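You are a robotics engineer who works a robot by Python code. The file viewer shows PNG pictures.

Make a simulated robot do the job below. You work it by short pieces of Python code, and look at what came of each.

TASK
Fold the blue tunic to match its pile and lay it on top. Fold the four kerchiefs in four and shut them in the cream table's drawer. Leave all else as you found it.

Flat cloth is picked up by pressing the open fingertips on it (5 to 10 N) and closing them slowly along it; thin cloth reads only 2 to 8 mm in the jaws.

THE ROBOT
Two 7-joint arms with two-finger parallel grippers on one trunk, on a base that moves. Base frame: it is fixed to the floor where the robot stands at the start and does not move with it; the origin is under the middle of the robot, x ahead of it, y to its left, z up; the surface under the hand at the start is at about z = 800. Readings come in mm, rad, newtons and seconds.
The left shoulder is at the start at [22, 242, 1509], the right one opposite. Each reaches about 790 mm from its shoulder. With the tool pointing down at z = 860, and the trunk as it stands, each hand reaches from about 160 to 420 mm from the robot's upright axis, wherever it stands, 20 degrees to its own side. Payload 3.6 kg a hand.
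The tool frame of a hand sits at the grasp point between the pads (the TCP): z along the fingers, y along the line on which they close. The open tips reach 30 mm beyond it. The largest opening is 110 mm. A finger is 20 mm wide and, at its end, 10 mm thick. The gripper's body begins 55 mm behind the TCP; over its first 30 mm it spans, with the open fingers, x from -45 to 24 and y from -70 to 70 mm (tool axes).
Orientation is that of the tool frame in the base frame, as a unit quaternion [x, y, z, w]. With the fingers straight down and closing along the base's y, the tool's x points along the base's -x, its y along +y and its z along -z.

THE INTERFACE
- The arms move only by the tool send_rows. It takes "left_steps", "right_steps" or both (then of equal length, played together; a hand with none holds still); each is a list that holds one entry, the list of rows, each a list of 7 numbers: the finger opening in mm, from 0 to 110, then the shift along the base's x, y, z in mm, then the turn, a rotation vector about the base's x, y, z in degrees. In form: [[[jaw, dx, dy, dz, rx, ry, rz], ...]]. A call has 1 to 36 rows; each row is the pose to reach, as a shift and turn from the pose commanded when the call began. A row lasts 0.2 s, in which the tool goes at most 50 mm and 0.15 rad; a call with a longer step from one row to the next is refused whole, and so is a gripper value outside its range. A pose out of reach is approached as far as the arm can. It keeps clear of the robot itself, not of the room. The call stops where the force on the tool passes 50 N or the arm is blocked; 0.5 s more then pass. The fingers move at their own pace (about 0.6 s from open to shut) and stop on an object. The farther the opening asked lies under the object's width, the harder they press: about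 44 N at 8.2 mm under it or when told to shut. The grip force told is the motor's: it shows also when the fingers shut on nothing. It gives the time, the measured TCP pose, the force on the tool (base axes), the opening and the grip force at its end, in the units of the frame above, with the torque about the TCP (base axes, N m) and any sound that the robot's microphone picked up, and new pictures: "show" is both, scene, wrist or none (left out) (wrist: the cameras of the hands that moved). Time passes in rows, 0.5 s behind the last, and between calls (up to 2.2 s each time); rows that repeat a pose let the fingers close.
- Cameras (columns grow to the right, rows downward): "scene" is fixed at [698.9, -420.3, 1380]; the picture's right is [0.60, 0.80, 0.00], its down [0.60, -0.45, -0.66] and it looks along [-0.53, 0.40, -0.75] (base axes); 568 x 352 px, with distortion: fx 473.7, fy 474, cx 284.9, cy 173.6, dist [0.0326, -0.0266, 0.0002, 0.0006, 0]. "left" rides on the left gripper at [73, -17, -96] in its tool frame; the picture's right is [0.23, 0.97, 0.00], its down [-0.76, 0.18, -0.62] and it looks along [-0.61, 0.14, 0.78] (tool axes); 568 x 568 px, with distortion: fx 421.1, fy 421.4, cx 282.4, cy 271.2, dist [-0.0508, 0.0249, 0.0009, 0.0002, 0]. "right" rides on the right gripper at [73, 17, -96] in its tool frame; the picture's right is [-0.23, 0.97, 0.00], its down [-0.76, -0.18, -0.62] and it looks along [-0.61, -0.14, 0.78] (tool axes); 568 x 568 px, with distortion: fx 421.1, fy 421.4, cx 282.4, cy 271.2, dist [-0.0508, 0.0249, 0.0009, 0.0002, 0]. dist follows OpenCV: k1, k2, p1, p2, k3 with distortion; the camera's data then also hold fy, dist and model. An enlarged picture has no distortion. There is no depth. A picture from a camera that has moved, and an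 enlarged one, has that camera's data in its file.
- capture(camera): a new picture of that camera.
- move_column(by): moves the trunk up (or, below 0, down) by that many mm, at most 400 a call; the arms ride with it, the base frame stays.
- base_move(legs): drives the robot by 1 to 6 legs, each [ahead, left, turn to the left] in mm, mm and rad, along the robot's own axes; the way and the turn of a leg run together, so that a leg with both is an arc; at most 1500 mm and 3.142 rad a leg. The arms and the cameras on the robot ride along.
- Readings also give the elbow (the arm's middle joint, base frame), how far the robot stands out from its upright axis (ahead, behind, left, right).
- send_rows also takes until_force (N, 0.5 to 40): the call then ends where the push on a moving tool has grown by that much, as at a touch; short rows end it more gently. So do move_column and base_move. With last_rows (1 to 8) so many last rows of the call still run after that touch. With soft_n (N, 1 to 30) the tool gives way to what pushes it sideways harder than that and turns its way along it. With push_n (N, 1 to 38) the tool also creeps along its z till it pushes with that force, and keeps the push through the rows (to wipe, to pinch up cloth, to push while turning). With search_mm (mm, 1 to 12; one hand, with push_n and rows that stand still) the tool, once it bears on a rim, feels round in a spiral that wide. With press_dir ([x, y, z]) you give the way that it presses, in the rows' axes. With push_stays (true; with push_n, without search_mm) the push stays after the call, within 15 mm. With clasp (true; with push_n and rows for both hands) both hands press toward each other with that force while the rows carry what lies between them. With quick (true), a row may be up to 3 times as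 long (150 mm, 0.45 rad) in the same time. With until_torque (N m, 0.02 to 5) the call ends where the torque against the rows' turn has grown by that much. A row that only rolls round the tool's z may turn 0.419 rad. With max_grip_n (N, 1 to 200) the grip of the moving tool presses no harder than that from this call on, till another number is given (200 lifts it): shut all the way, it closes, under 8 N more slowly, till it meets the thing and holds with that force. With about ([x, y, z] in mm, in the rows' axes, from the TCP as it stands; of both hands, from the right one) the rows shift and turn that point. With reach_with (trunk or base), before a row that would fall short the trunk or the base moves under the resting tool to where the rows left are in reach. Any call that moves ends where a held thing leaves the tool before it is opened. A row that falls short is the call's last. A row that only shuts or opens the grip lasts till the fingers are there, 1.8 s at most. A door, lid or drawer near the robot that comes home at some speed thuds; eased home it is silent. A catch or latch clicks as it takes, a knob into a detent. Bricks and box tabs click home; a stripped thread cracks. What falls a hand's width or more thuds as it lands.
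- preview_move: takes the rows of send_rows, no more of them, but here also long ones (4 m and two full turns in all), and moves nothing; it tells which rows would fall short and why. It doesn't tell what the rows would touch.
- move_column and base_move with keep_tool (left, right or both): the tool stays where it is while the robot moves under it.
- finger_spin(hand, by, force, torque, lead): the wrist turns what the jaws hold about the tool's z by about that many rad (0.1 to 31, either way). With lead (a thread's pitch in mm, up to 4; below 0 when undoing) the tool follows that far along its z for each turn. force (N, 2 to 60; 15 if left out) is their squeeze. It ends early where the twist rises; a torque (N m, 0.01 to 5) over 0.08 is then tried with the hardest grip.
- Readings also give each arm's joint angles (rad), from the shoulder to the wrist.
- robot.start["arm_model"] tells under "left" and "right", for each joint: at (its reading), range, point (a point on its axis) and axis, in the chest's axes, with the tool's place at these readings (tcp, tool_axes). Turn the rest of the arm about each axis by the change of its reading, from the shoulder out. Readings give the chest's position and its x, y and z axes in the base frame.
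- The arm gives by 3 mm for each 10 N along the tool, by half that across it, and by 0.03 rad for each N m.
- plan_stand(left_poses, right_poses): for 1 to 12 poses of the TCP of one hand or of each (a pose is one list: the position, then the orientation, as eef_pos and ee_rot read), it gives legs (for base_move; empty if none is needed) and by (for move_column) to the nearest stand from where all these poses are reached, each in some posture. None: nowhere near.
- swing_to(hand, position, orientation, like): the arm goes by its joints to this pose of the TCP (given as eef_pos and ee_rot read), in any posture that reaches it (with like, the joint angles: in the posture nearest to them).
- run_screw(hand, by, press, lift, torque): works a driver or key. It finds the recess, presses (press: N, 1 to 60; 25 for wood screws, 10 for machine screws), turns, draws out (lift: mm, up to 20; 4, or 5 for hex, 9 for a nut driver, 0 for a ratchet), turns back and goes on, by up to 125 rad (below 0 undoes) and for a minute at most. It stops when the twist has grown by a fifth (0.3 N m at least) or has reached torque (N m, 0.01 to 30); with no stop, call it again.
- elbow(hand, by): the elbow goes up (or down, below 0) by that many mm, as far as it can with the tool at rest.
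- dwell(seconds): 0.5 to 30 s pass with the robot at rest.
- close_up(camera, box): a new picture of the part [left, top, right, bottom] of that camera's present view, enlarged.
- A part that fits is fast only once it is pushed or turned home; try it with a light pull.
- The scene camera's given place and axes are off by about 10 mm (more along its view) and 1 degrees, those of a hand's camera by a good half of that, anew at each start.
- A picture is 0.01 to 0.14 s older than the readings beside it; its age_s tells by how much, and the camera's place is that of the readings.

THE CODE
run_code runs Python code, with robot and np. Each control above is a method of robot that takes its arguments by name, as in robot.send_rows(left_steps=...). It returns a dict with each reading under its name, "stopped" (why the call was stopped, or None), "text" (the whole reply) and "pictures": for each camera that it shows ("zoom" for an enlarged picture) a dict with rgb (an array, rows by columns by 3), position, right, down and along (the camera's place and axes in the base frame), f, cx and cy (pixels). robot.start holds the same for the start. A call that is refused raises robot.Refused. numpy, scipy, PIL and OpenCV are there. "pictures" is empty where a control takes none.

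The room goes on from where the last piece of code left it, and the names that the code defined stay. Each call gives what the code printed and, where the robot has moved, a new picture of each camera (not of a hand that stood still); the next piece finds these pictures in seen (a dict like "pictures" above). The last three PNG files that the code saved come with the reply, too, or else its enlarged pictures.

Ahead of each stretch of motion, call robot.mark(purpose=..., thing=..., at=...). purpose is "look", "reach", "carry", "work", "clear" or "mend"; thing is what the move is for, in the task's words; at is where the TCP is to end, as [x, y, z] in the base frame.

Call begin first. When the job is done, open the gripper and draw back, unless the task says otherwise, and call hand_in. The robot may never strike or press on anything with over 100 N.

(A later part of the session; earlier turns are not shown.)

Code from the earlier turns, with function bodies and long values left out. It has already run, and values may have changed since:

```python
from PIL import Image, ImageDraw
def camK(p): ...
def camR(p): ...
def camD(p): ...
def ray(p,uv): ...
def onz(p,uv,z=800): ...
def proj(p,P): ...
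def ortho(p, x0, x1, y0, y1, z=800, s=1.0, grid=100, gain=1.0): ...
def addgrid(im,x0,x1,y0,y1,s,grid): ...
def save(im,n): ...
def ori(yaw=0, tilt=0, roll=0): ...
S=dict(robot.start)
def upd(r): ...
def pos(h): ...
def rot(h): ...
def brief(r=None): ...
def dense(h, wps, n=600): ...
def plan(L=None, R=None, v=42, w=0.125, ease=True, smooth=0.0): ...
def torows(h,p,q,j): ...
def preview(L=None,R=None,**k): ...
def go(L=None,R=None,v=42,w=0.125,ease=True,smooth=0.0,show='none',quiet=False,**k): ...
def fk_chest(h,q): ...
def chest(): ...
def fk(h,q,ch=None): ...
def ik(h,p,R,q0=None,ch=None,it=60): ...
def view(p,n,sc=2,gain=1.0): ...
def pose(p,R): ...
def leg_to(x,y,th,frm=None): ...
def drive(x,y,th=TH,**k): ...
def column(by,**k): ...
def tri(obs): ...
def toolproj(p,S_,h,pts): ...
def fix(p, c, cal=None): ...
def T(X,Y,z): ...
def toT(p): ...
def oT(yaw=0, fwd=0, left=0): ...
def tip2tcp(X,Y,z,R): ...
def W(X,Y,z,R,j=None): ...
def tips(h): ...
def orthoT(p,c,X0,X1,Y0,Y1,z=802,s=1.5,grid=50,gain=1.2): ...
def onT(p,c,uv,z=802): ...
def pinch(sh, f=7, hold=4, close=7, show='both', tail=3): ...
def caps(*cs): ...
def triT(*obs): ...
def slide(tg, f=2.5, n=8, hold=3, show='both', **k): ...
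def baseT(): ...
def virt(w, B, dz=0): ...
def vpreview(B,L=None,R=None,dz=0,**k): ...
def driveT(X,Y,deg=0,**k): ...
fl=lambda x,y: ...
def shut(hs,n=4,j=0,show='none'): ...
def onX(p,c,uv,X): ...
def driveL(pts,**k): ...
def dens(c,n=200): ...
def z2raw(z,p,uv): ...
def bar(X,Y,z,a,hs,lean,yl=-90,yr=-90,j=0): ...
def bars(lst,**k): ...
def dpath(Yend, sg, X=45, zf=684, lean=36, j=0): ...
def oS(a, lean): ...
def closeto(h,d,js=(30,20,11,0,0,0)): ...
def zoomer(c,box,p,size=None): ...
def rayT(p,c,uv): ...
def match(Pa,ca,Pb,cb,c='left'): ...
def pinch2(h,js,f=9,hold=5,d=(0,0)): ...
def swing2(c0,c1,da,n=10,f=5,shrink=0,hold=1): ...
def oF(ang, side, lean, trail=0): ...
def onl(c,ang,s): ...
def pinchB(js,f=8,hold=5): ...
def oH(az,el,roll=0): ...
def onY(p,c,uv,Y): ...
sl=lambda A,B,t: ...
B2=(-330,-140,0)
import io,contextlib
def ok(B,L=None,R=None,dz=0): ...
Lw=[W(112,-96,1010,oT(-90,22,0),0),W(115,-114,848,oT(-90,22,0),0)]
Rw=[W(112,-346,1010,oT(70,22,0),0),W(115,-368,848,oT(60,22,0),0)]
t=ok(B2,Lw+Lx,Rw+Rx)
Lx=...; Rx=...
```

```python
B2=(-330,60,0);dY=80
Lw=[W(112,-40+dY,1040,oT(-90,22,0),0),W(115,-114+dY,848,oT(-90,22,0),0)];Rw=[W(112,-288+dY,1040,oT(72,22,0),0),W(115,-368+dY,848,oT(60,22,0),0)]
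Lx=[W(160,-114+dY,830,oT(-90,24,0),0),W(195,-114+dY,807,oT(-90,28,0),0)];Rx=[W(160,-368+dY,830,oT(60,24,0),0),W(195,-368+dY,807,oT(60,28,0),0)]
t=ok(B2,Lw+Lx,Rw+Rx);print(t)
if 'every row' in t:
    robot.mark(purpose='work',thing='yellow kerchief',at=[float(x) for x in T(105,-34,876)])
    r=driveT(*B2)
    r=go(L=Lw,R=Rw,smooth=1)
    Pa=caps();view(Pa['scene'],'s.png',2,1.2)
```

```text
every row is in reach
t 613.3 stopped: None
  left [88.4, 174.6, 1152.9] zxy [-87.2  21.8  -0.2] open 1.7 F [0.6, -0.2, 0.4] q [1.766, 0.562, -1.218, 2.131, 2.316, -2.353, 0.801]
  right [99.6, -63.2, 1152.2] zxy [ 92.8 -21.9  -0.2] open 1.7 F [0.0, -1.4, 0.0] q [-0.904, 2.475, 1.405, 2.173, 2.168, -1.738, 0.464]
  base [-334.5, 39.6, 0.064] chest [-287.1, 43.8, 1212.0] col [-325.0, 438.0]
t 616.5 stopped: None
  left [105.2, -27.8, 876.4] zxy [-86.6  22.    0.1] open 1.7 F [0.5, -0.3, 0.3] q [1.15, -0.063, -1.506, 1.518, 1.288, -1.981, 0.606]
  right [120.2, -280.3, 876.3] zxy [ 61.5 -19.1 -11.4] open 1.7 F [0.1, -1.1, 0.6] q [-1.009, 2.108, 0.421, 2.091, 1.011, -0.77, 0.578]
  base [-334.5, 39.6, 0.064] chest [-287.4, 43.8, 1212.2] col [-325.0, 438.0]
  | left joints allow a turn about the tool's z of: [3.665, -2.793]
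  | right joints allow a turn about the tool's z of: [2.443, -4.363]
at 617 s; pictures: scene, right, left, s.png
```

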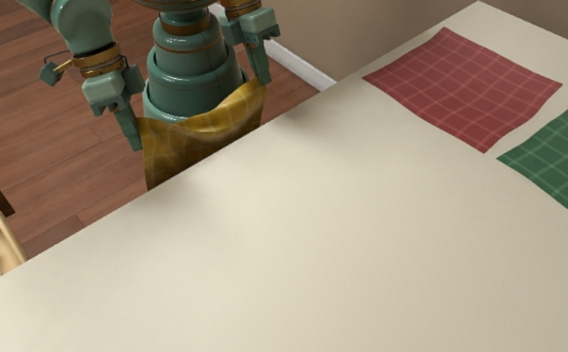

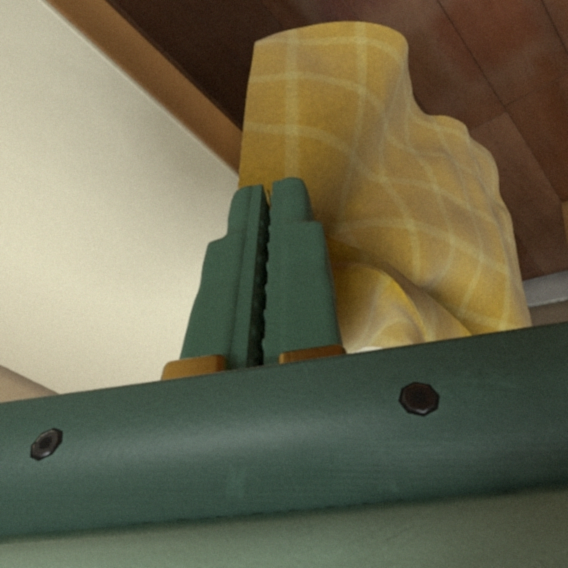

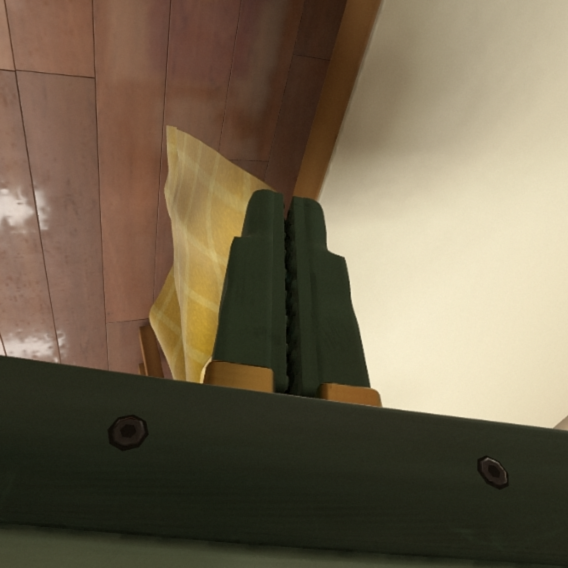

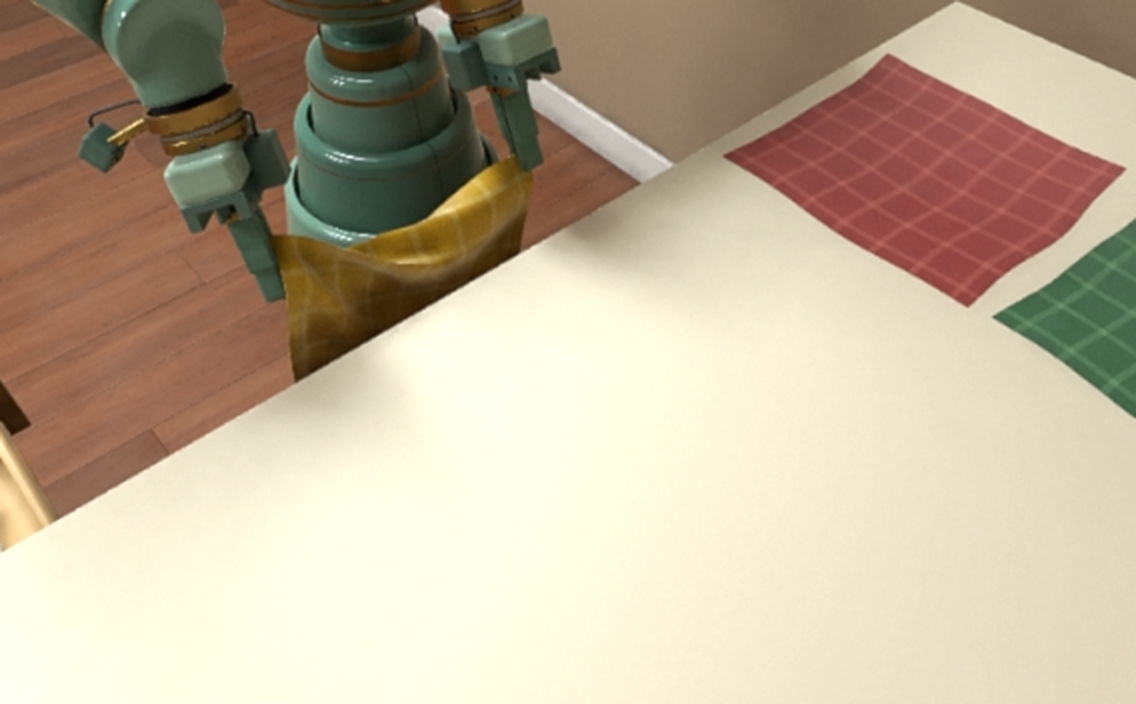

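```python
Pa=caps()
print(onT(Pa['right'],'right',np.array([[254,42],[300,27],[345,21],[385,27],[405,42],[409,80],[420,110],[460,122],[495,170],[510,230]]),610))
print(onT(Pa['left'],'left',np.array([[167,126],[165,190],[172,270],[149,317],[170,370]]),595))
zs,fs=zoomer('scene',[110,40,290,220],Pa['scene'],(1000,1000))
Image.fromarray(np.clip(zs['rgb']*1.6,0,255).astype(np.uint8)).resize((1000,1000),Image.LANCZOS).save('zs.png')
```

```text
[[ 222.6 -307.5  610. ]
 [ 183.7 -291.9  610. ]
 [ 153.2 -273.6  610. ]
 [ 132.4 -252.   610. ]
 [ 126.7 -234.1  610. ]
 [ 140.1 -207.3  610. ]
 [ 146.6 -179.8  610. ]
 [ 125.7 -152.3  610. ]
 [ 123.2  -92.7  610. ]
 [ 141.7  -16.4  610. ]]
[[ 126.8 -105.2  595. ]
 [ 129.  -168.3  595. ]
 [ 142.8 -269.4  595. ]
 [ 120.2 -340.7  595. ]
 [ 152.1 -451.6  595. ]]
at 617 s; pictures: zs.png
```

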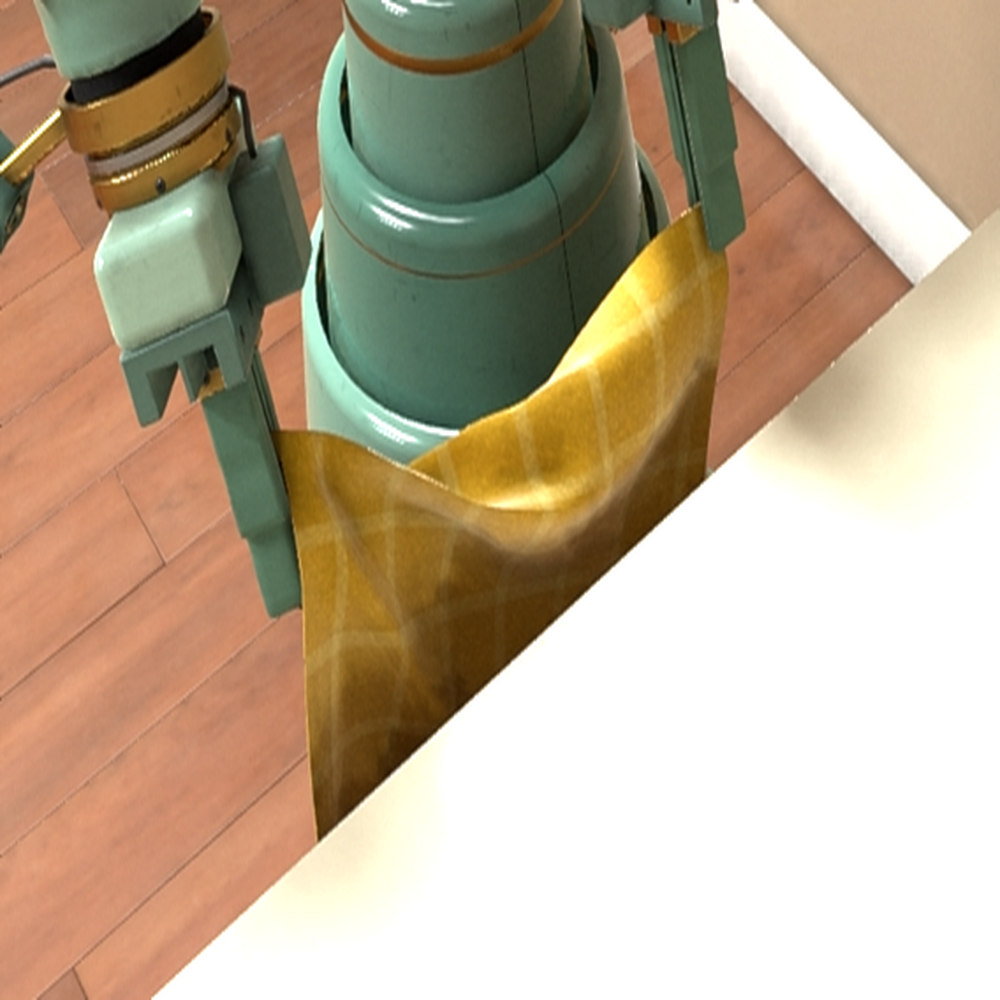

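```python
Rw=[W(115,-284,850,oT(0,15,20),0),W(115,-282,850,oT(-70,10,42),0)]
Rx=[W(160,-282,832,oT(-70,18,42),0),W(195,-282,809,oT(-70,25,42),0)]
p=preview(R=Rw+Rx)
if 'every row' in p['text']:
    robot.mark(purpose='work',thing='yellow kerchief',at=[float(x) for x in Rw[-1][0]])
    r=go(R=Rw,w=0.13)
    Pa=caps()
    zs,fs=zoomer('scene',[90,40,290,240],Pa['scene'],(1000,1000))
    Image.fromarray(np.clip(zs['rgb']*1.6,0,255).astype(np.uint8)).resize((1000,1000),Image.LANCZOS).save('zs.png')
```

```text
24 rows: right hand would fall short: row 23, 24 (row 23: joint 1 at its end (1 is at the shoulder); short by 21.0 mm and 0.07 rad; another posture of the arm reaches the last pose; with reach_with the robot looks for a place from which the rows are in reach)
at 617 s; pictures: scene
```

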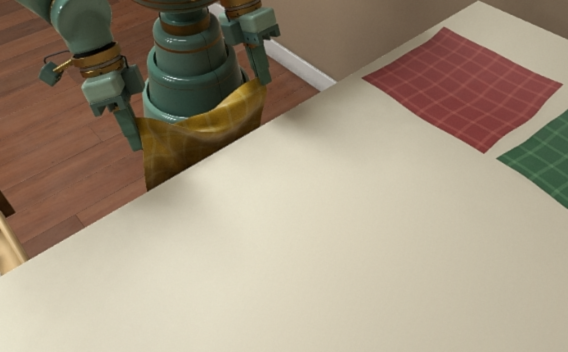

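```python
for fw,lf,xe in((25,42,165),(30,35,180),(20,30,180),(35,42,180)):
    Rw=[W(115,-284,850,oT(0,15,20),0),W(115,-282,850,oT(-70,12,lf),0)]
    Rx=[W(140,-282,832,oT(-70,18,lf),0),W(xe,-282,809,oT(-70,fw,lf),0)]
    print(fw,lf,xe,end=' ');p=preview(R=Rw+Rx)
```

```text
25 42 165 24 rows: right hand would fall short: row 23, 24 (row 23: joint 1 at its end (1 is at the shoulder); short by 6.0 mm and 0.017 rad; another posture of the arm reaches the last pose; with reach_with the robot looks for a place from which the rows are in reach)
30 35 180 24 rows: right hand would fall short: row 24 (row 24: joint 1 at its end (1 is at the shoulder); short by 11.0 mm and 0.052 rad; another posture of the arm reaches the last pose; with reach_with the robot looks for a place from which the rows are in reach)
20 30 180 23 rows: every row is in reach
35 42 180 25 rows: right hand would fall short: row 23, 24, 25 (row 23: joint 1 at its end (1 is at the shoulder); short by 4.0 mm and 0.017 rad; another posture of the arm reaches the last pose; with reach_with the robot looks for a place from which the rows are in reach)
at 617 s; pictures: scene
```

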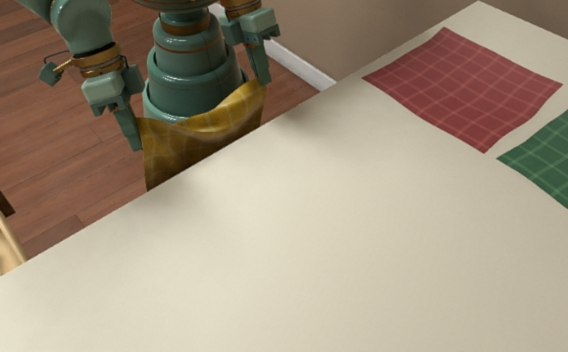

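```python
Rw=[W(115,-284,850,oT(0,15,18),0),W(115,-282,850,oT(-70,12,32),0)]
robot.mark(purpose='work',thing='yellow kerchief',at=[float(x) for x in Rw[-1][0]])
r=go(R=Rw,w=0.13)
Pa=caps()
zs,fs=zoomer('scene',[90,40,290,240],Pa['scene'],(1000,1000))
Image.fromarray(np.clip(zs['rgb']*1.6,0,255).astype(np.uint8)).resize((1000,1000),Image.LANCZOS).save('zs.png')
```

```text
t 621.7 stopped: None
  left [104.4, -31.4, 876.9] zxy [-86.7  21.9  -0.7] open 1.7 F [1.8, -11.0, 1.2] q [1.147, -0.065, -1.504, 1.52, 1.278, -1.963, 0.595]
  right [125.5, -287.3, 874.6] zxy [-74.9  20.5  28.3] open 1.7 F [-1.4, 10.4, -0.8] q [-1.107, 1.976, 0.497, 1.723, 2.656, -0.583, 1.15]
  base [-334.5, 39.6, 0.064] chest [-287.7, 43.6, 1212.6] col [-325.0, 438.0]
  | right joints allow a turn about the tool's z of: [1.92, -4.189]
at 622 s; pictures: scene, right, left, zs.png
```

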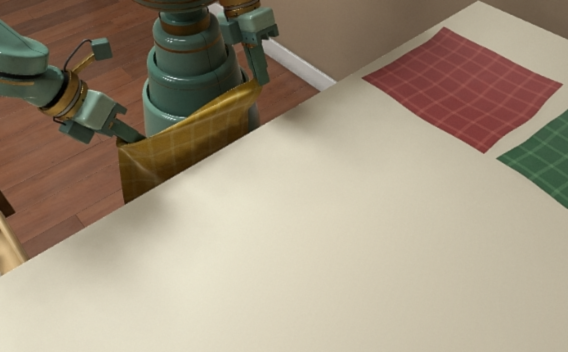

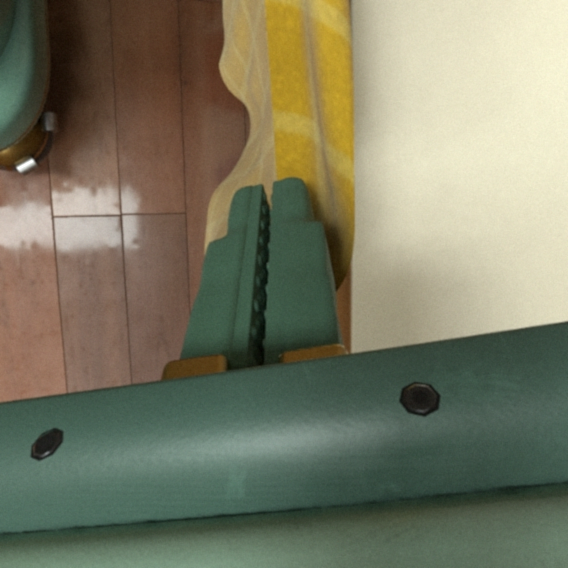

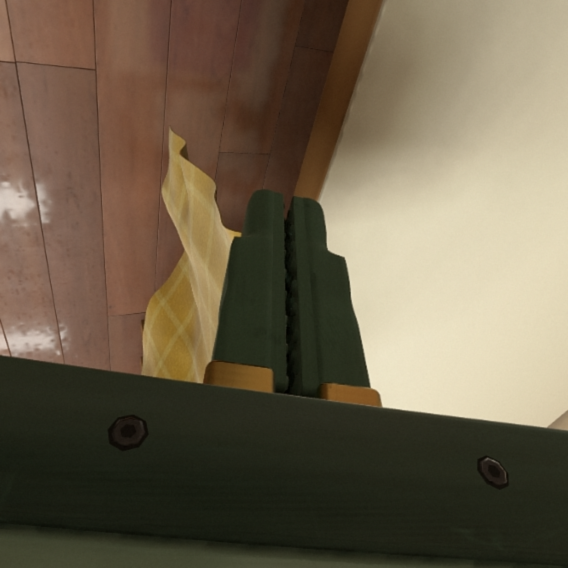

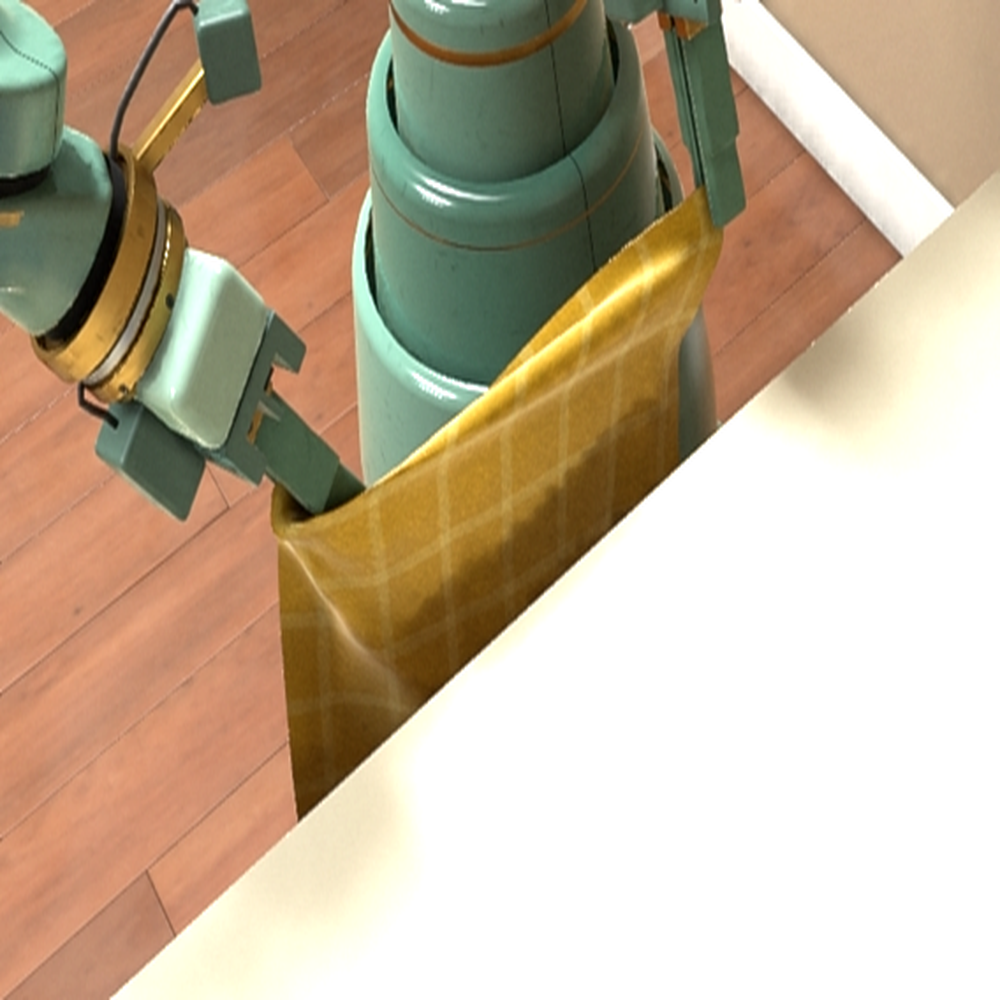

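```python
Lw=[W(125,-47,842,oT(-90,22,0),0)];Rw=[W(125,-282,842,oT(-70,12,32),0)]
p=preview(L=Lw,R=Rw)
robot.mark(purpose='work',thing='yellow kerchief',at=[float(x) for x in T(460,-47,836)])
r=go(L=Lw,R=Rw)
r=driveT(-40,60,0)
print(tips('left'),tips('right'))
Pa=caps();view(Pa['scene'],'s.png',2,1.1)
```

```text
1 rows: every row is in reach
t 624.7 stopped: None
  left [116.0, -39.5, 870.1] zxy [-86.6  22.2   0.2] open 1.7 F [1.4, -6.8, 0.9] q [1.148, -0.108, -1.506, 1.422, 1.25, -1.925, 0.548]
  right [137.0, -291.1, 867.6] zxy [-75.3  20.   27.8] open 1.7 F [-0.7, 6.2, 0.2] q [-1.159, 2.007, 0.534, 1.667, 2.691, -0.588, 1.136]
  base [-334.5, 39.6, 0.064] chest [-287.8, 43.5, 1212.6] col [-325.0, 438.0]
  | left joints allow a turn about the tool's z of: [3.665, -2.793]
  | right joints allow a turn about the tool's z of: [1.92, -4.189]
t 628.5 stopped: None
  left [407.8, -24.2, 869.3] zxy [-86.9  22.1   0.3] open 1.7 F [1.3, -6.8, 0.8] q [1.147, -0.108, -1.506, 1.422, 1.248, -1.923, 0.546]
  right [427.4, -276.3, 867.0] zxy [-75.6  20.1  27.8] open 1.7 F [-0.5, 6.1, 0.0] q [-1.159, 2.009, 0.532, 1.667, 2.691, -0.588, 1.136]
  base [-41.7, 58.5, 0.053] chest [4.2, 60.0, 1212.6] col [-326.0, 437.0]
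[416.9 -48.2 841.5] [ 416.6 -285.7  842.1]
at 629 s; pictures: scene, right, left, s.png
```

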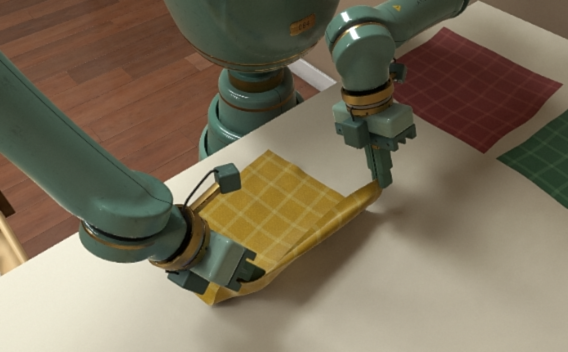

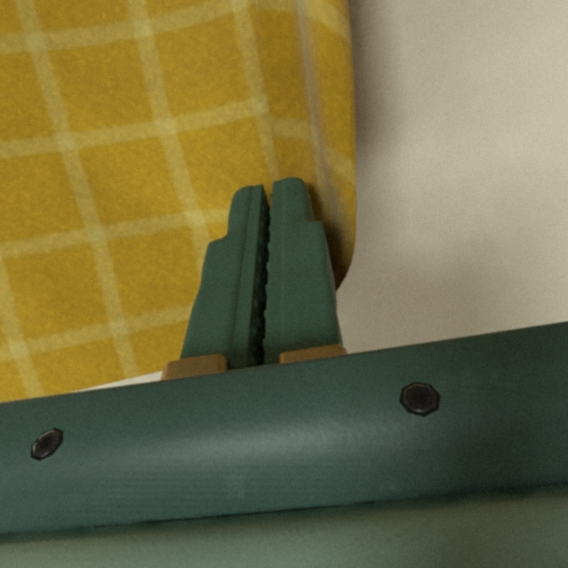

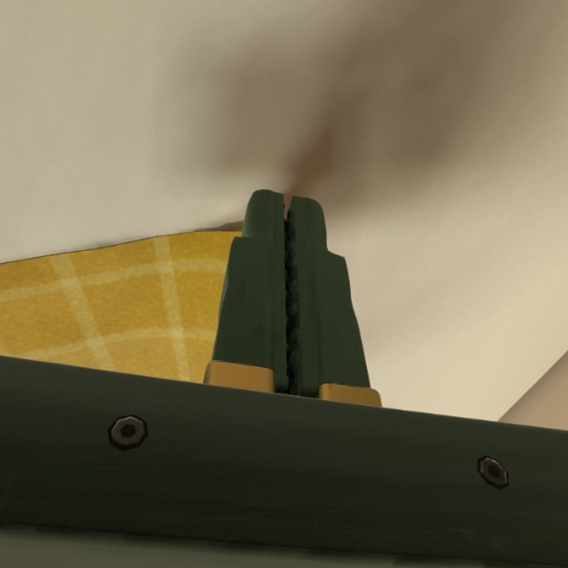

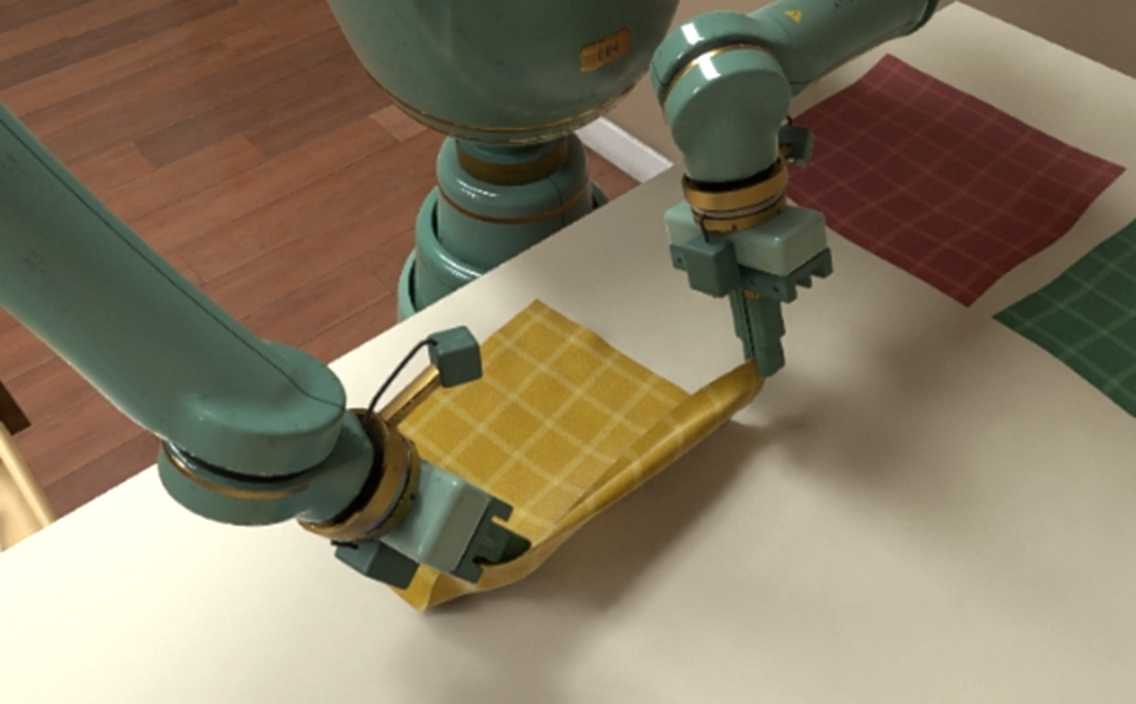

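```python
zs,fs=zoomer('scene',[170,120,410,330],Pa['scene'],(1200,1050))
Image.fromarray(np.clip(zs['rgb']*1.3,0,255).astype(np.uint8)).resize((1200,1050),Image.LANCZOS).save('zs.png')
print(onT(Pa['scene'],'scene',np.array([[268,150],[212,305],[345,196]]),802))
for fw,lf,X in((-20,-25,440),(-15,-30,440),(0,-20,440),(-30,-30,425)):
    print(fw,lf,X,end=' ');preview(L=[W(X,-55,812,oT(-90,fw,lf),0)])
for fw,lf,X in((12,32,440),(0,32,440),(-10,30,430),(12,22,440)):
    print(fw,lf,X,end=' ');preview(R=[W(X,-284,812,oT(-70,fw,lf),0)])
```

```text
[[ 216.5 -110.5  802. ]
 [ 391.6 -350.5  802. ]
 [ 376.9  -83.3  802. ]]
-20 -25 440 8 rows: every row is in reach
-15 -30 440 8 rows: every row is in reach
0 -20 440 6 rows: every row is in reach
-30 -30 425 10 rows: left hand would fall short: row 10 (row 10: the arm is stretched; short by 4.0 mm and 0.07 rad; the last pose is in reach with the trunk moved by -100.0 mm; with reach_with the robot looks for a place from which the rows are in reach)
12 32 440 1 rows: right hand would fall short: row 1 (row 1: joint 1, 5 at its end (1 is at the shoulder); short by 27.0 mm and 0.0 rad; another posture of the arm reaches the last pose; with reach_with the robot looks for a place from which the rows are in reach)
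0 32 440 2 rows: right hand would fall short: row 1, 2 (row 1: joint 1, 5 at its end (1 is at the shoulder); short by 12.0 mm and 0.052 rad; another posture of the arm reaches the last pose; with reach_with the robot looks for a place from which the rows are in reach)
-10 30 430 5 rows: right hand would fall short: row 2, 3, 4, 5 (row 2: joint 1, 5 at its end (1 is at the shoulder); short by 7.0 mm and 0.052 rad; another posture of the arm reaches the last pose; with reach_with the robot looks for a place from which the rows are in reach)
12 22 440 2 rows: every row is in reach
at 629 s; pictures: scene, zs.png
```

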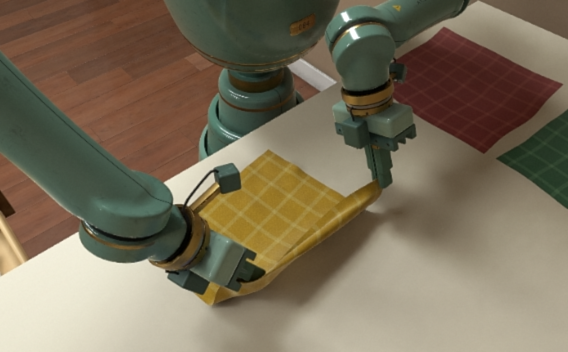

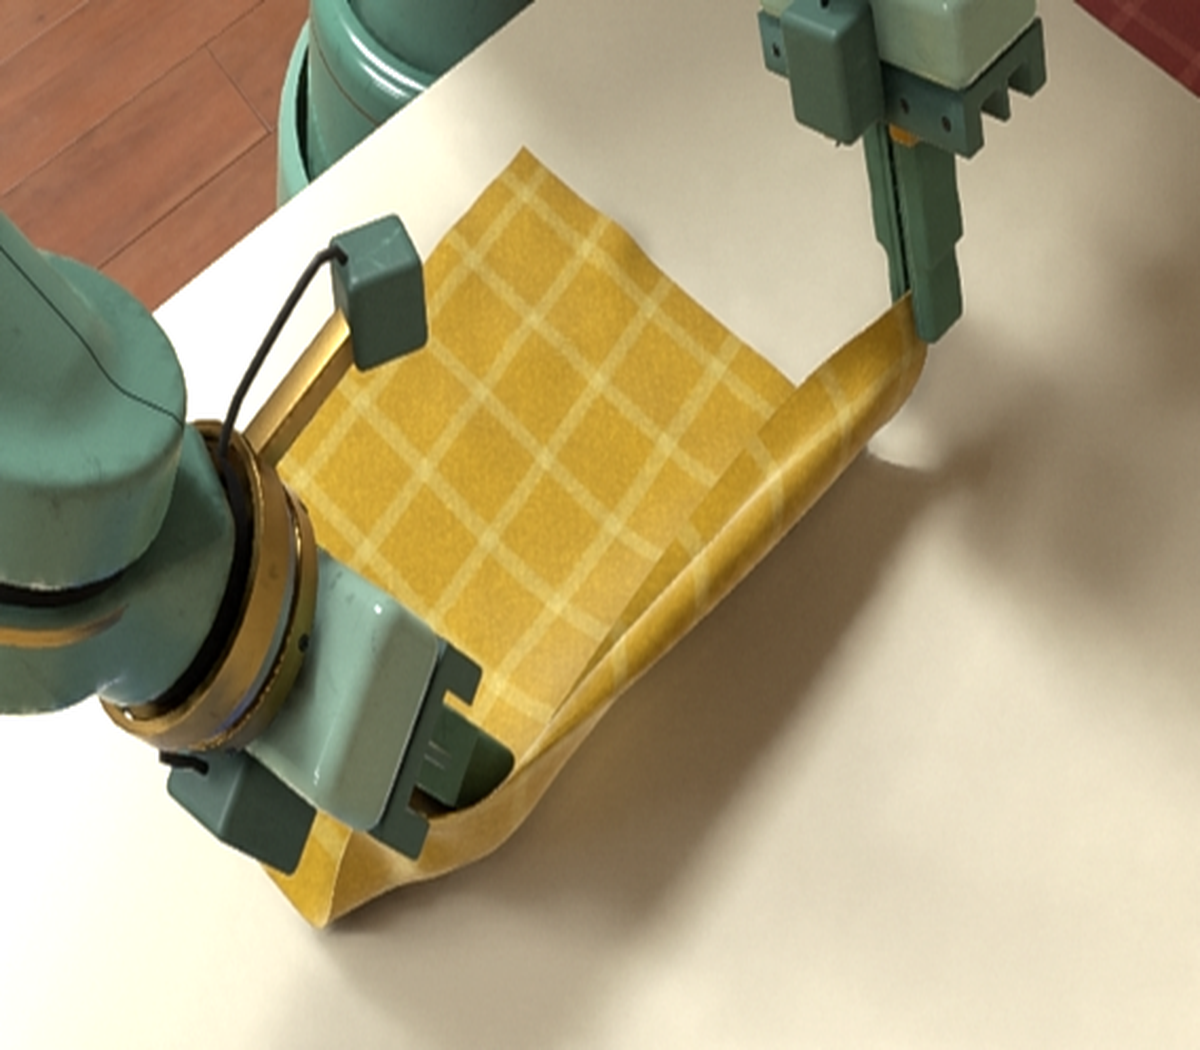

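```python
Lw=[W(448,-58,812,oT(-90,-20,-25),0)];Rw=[W(440,-284,812,oT(-70,12,20),0)]
for ex in ([W(450,-290,808,oT(-70,12,12),20),W(485,-322,806,oT(-70,12,5),20),W(495,-330,840,oT(-70,12,5),20)],[W(450,-290,808,oT(-70,20,12),20),W(485,-322,806,oT(-70,25,5),20),W(495,-330,840,oT(-70,25,5),20)]):
    preview(R=Rw+ex)
preview(L=Lw,R=Rw);
```

```text
6 rows: every row is in reach
7 rows: every row is in reach
8 rows: every row is in reach
at 629 s; pictures: scene
```

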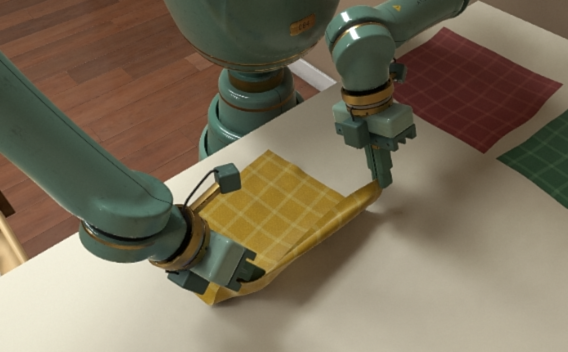

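```python
robot.mark(purpose='work',thing='yellow kerchief',at=[float(x) for x in Lw[-1][0]])
Lw=[W(448,-60,813,oT(-90,-20,-25),0)];Rw=[W(440,-282,812,oT(-70,12,20),0)]
r=go(L=Lw,R=Rw,w=0.11)
r=shut(['right'],n=3,j=20)
Pa=caps()
zs,fs=zoomer('scene',[180,130,430,345],Pa['scene'],(1200,1032))
Image.fromarray(np.clip(zs['rgb']*1.3,0,255).astype(np.uint8)).resize((1200,1032),Image.LANCZOS).save('zs.png')
```

```text
t 630.8 stopped: None
  left [459.2, -21.1, 839.2] zxy [-95.4 -17.7 -26.4] open 1.7 F [0.6, -0.8, 0.2] q [1.21, -0.34, -1.025, 0.316, 1.833, -1.686, -0.625]
  right [449.7, -265.7, 840.4] zxy [-71.1  17.2  15.6] open 1.7 F [0.1, -0.4, 1.0] q [-1.143, 2.264, 0.375, 1.642, 2.545, -0.372, 1.279]
  base [-41.9, 58.5, 0.053] chest [3.3, 60.1, 1212.8] col [-326.0, 437.0]
  | left joints allow a turn about the tool's z of: [2.269, -3.665]
  | right joints allow a turn about the tool's z of: [1.92, -4.363]
open [19.4] grip [0.1] None
at 632 s; pictures: scene, right, left, zs.png
```

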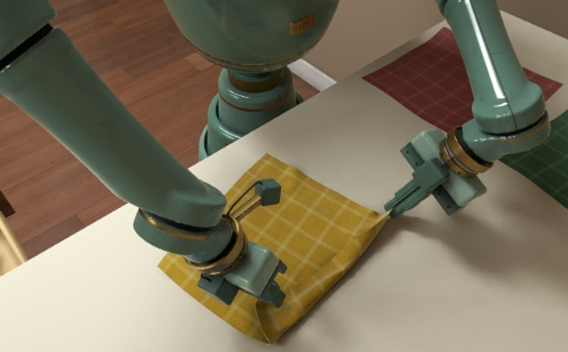

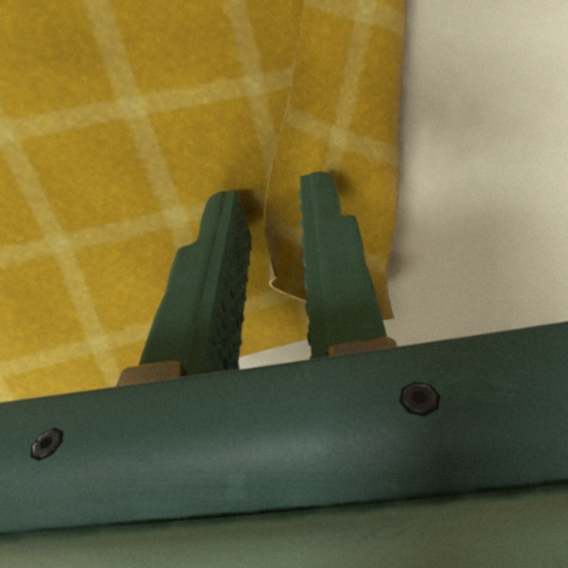

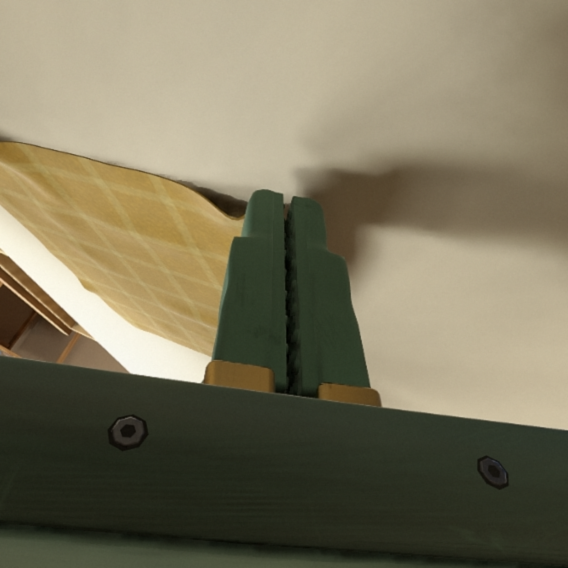

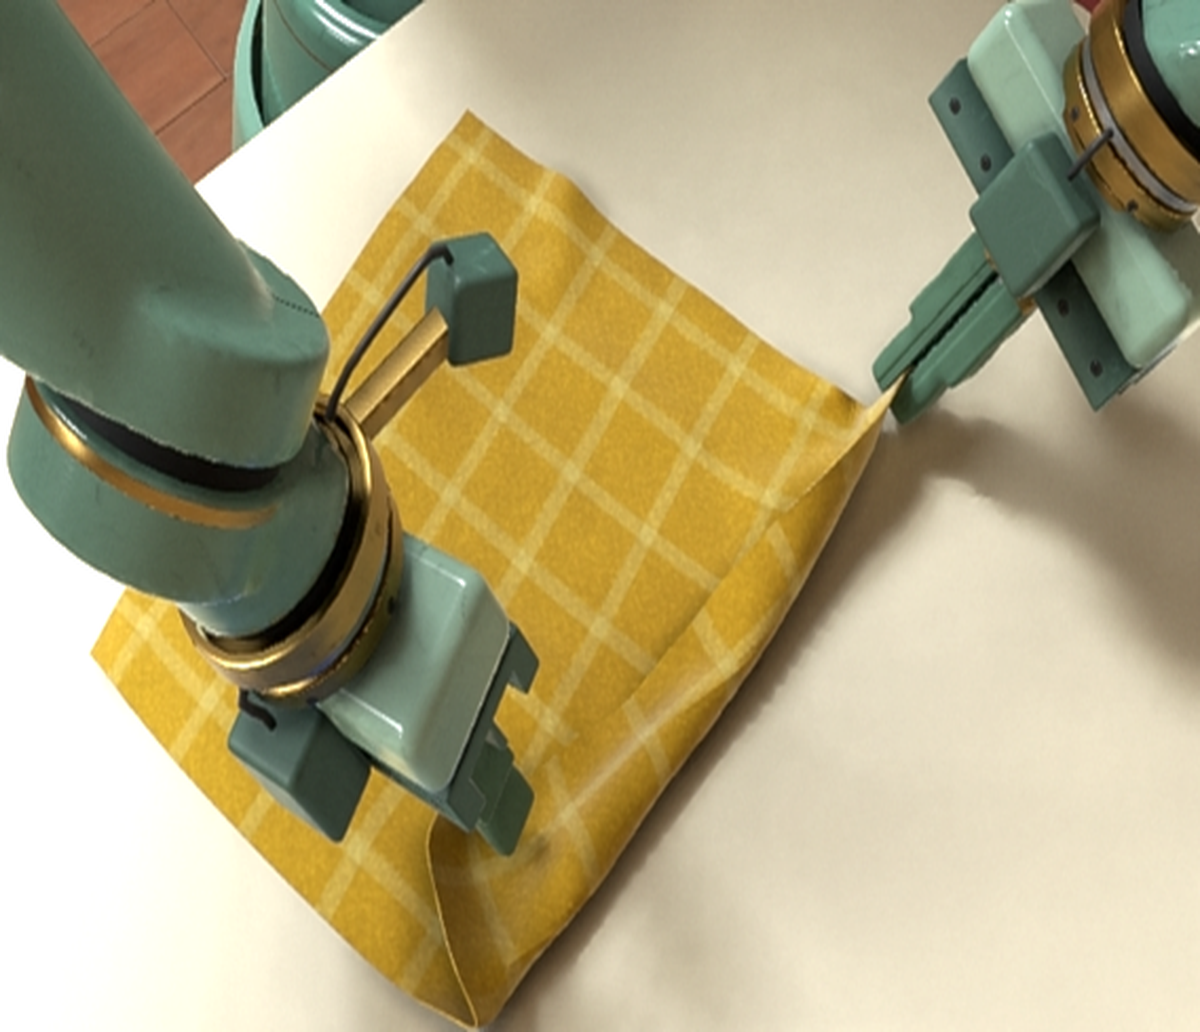

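```python
R_,S_=Pa['right'],Pa['scene']
zr,fr=zoomer('right',[220,200,420,400],R_,(1000,1000))
Image.fromarray(np.clip(zr['rgb']*1.3,0,255).astype(np.uint8)).resize((1000,1000),Image.LANCZOS).save('zr.png')
print(triT((R_,'right',(272,284)),(S_,'scene',fs(428,840))))
print(triT((R_,'right',(393,318)),(S_,'scene',fs(478,1028))))
Image.fromarray(orthoT(S_,'scene',170,560,-420,0,z=802,s=2.4,grid=50,gain=1.2)).save('o.png')
print(tips('right'),tips('left'))
```

```text
(array([ 436.9, -309.4,  816.8]), [6.5, 1.7])
(array([ 487.7, -327. ,  813.3]), [5.3, 1.7])
[ 439.  -281.8  812.6] [447.3 -59.9 813.2]
at 632 s; pictures: zr.png, o.png
```

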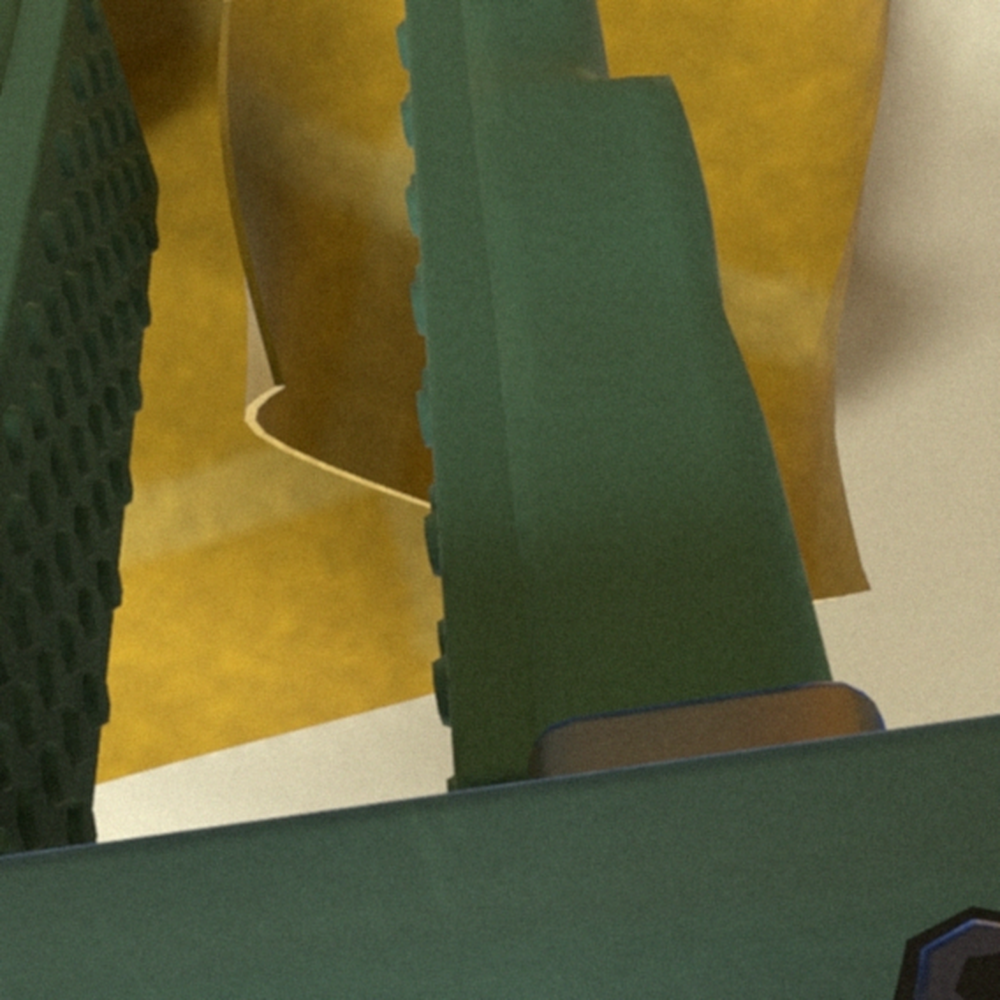

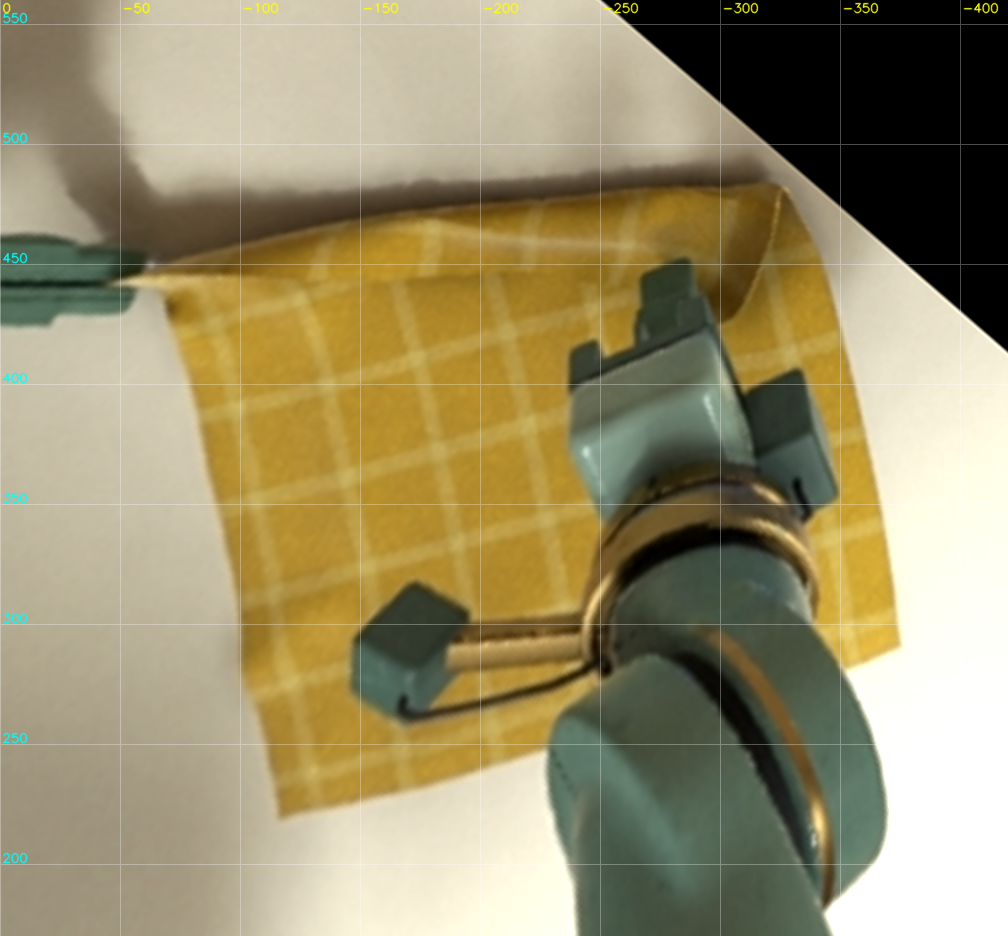

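```python
g=[W(438,-298,811,oT(-70,8,14),20)]
for fw,lf in((25,5),(15,0),(30,0)):
    preview(R=g+[W(470,-300,845,oT(-70,12,10),0),W(520,-300,835,oT(-70,20,8),0),W(552,-298,808,oT(-70,fw,lf),0)])
preview(L=[W(478,-52,812,oT(-76,-10,-28),0)]);preview(L=[W(478,-52,812,oT(-76,0,-28),0)]);
```

```text
6 rows: right hand would fall short: row 6 (row 6: joint 1, 2 at its end (1 is at the shoulder); short by 18.0 mm and 0.035 rad; another posture of the arm reaches the last pose; with reach_with the robot looks for a place from which the rows are in reach)
6 rows: right hand would fall short: row 5, 6 (row 5: joint 1, 2 at its end (1 is at the shoulder); short by 11.0 mm and 0.035 rad; another posture of the arm reaches the last pose; with reach_with the robot looks for a place from which the rows are in reach)
7 rows: right hand would fall short: row 6, 7 (row 6: joint 1, 2 at its end (1 is at the shoulder); short by 8.0 mm and 0.035 rad; another posture of the arm reaches the last pose; with reach_with the robot looks for a place from which the rows are in reach)
4 rows: every row is in reach
5 rows: every row is in reach
at 632 s; pictures: scene
```

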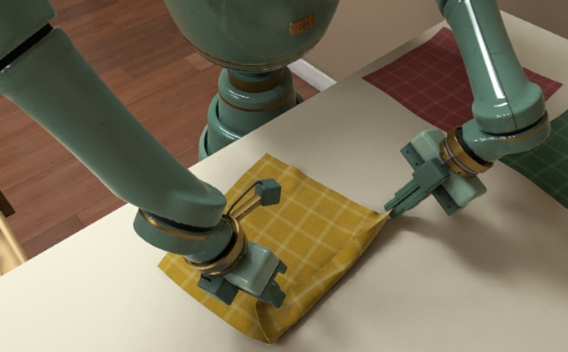

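```python
for X,z,fw,lf in((540,812,25,0),(540,812,30,-8),(545,815,30,-10),(535,812,22,0),(530,810,22,0),(545,820,28,0)):
    print(X,z,fw,lf,end=' ');preview(R=g+[W(468,-302,845,oT(-70,12,10),0),W(512,-302,838,oT(-70,20,5),0),W(X,-302,z,oT(-70,fw,lf),0)])
```

```text
540 812 25 0 6 rows: right hand would fall short: row 6 (row 6: joint 1, 2 at its end (1 is at the shoulder); short by 8.0 mm and 0.017 rad; another posture of the arm reaches the last pose; with reach_with the robot looks for a place from which the rows are in reach)
540 812 30 -8 7 rows: right hand would fall short: row 6, 7 (row 6: joint 1, 2 at its end (1 is at the shoulder); short by 3.0 mm and 0.017 rad; another posture of the arm reaches the last pose; with reach_with the robot looks for a place from which the rows are in reach)
545 815 30 -10 7 rows: right hand would fall short: row 6, 7 (row 6: joint 1, 2 at its end (1 is at the shoulder); short by 5.0 mm and 0.035 rad; another posture of the arm reaches the last pose; with reach_with the robot looks for a place from which the rows are in reach)
535 812 22 0 6 rows: right hand would fall short: row 6 (row 6: joint 1, 2 at its end (1 is at the shoulder); short by 7.0 mm and 0.017 rad; another posture of the arm reaches the last pose; with reach_with the robot looks for a place from which the rows are in reach)
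530 810 22 0 6 rows: right hand would fall short: row 6 (row 6: joint 1, 2 at its end (1 is at the shoulder); short by 6.0 mm and 0.017 rad; another posture of the arm reaches the last pose; with reach_with the robot looks for a place from which the rows are in reach)
545 820 28 0 6 rows: every row is in reach
at 632 s; pictures: scene
```

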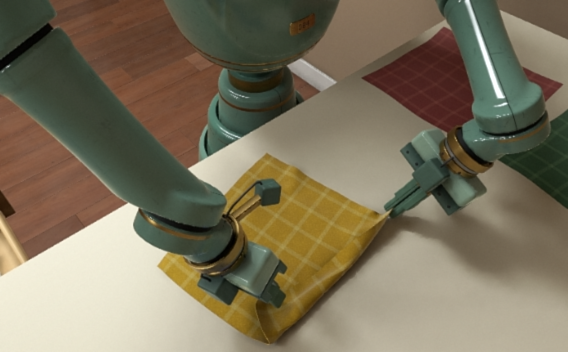

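```python
robot.mark(purpose='mend',thing='yellow kerchief',at=[float(x) for x in g[0][0]])
r=go(R=[W(438,-299,812,oT(-70,8,14),20)],v=14,quiet=True)
p=caps('right')['right'];Image.fromarray(np.clip(p['rgb']*1.3,0,255).astype(np.uint8)).resize((852,852),Image.LANCZOS).save('r0.png')
Pa=caps('scene')
zs,fs=zoomer('scene',[220,250,340,352],Pa['scene'],(960,816))
Image.fromarray(np.clip(zs['rgb']*1.4,0,255).astype(np.uint8)).resize((960,816),Image.LANCZOS).save('zs.png')
```

```text
at 633 s; pictures: scene, right, r0.png, zs.png
```

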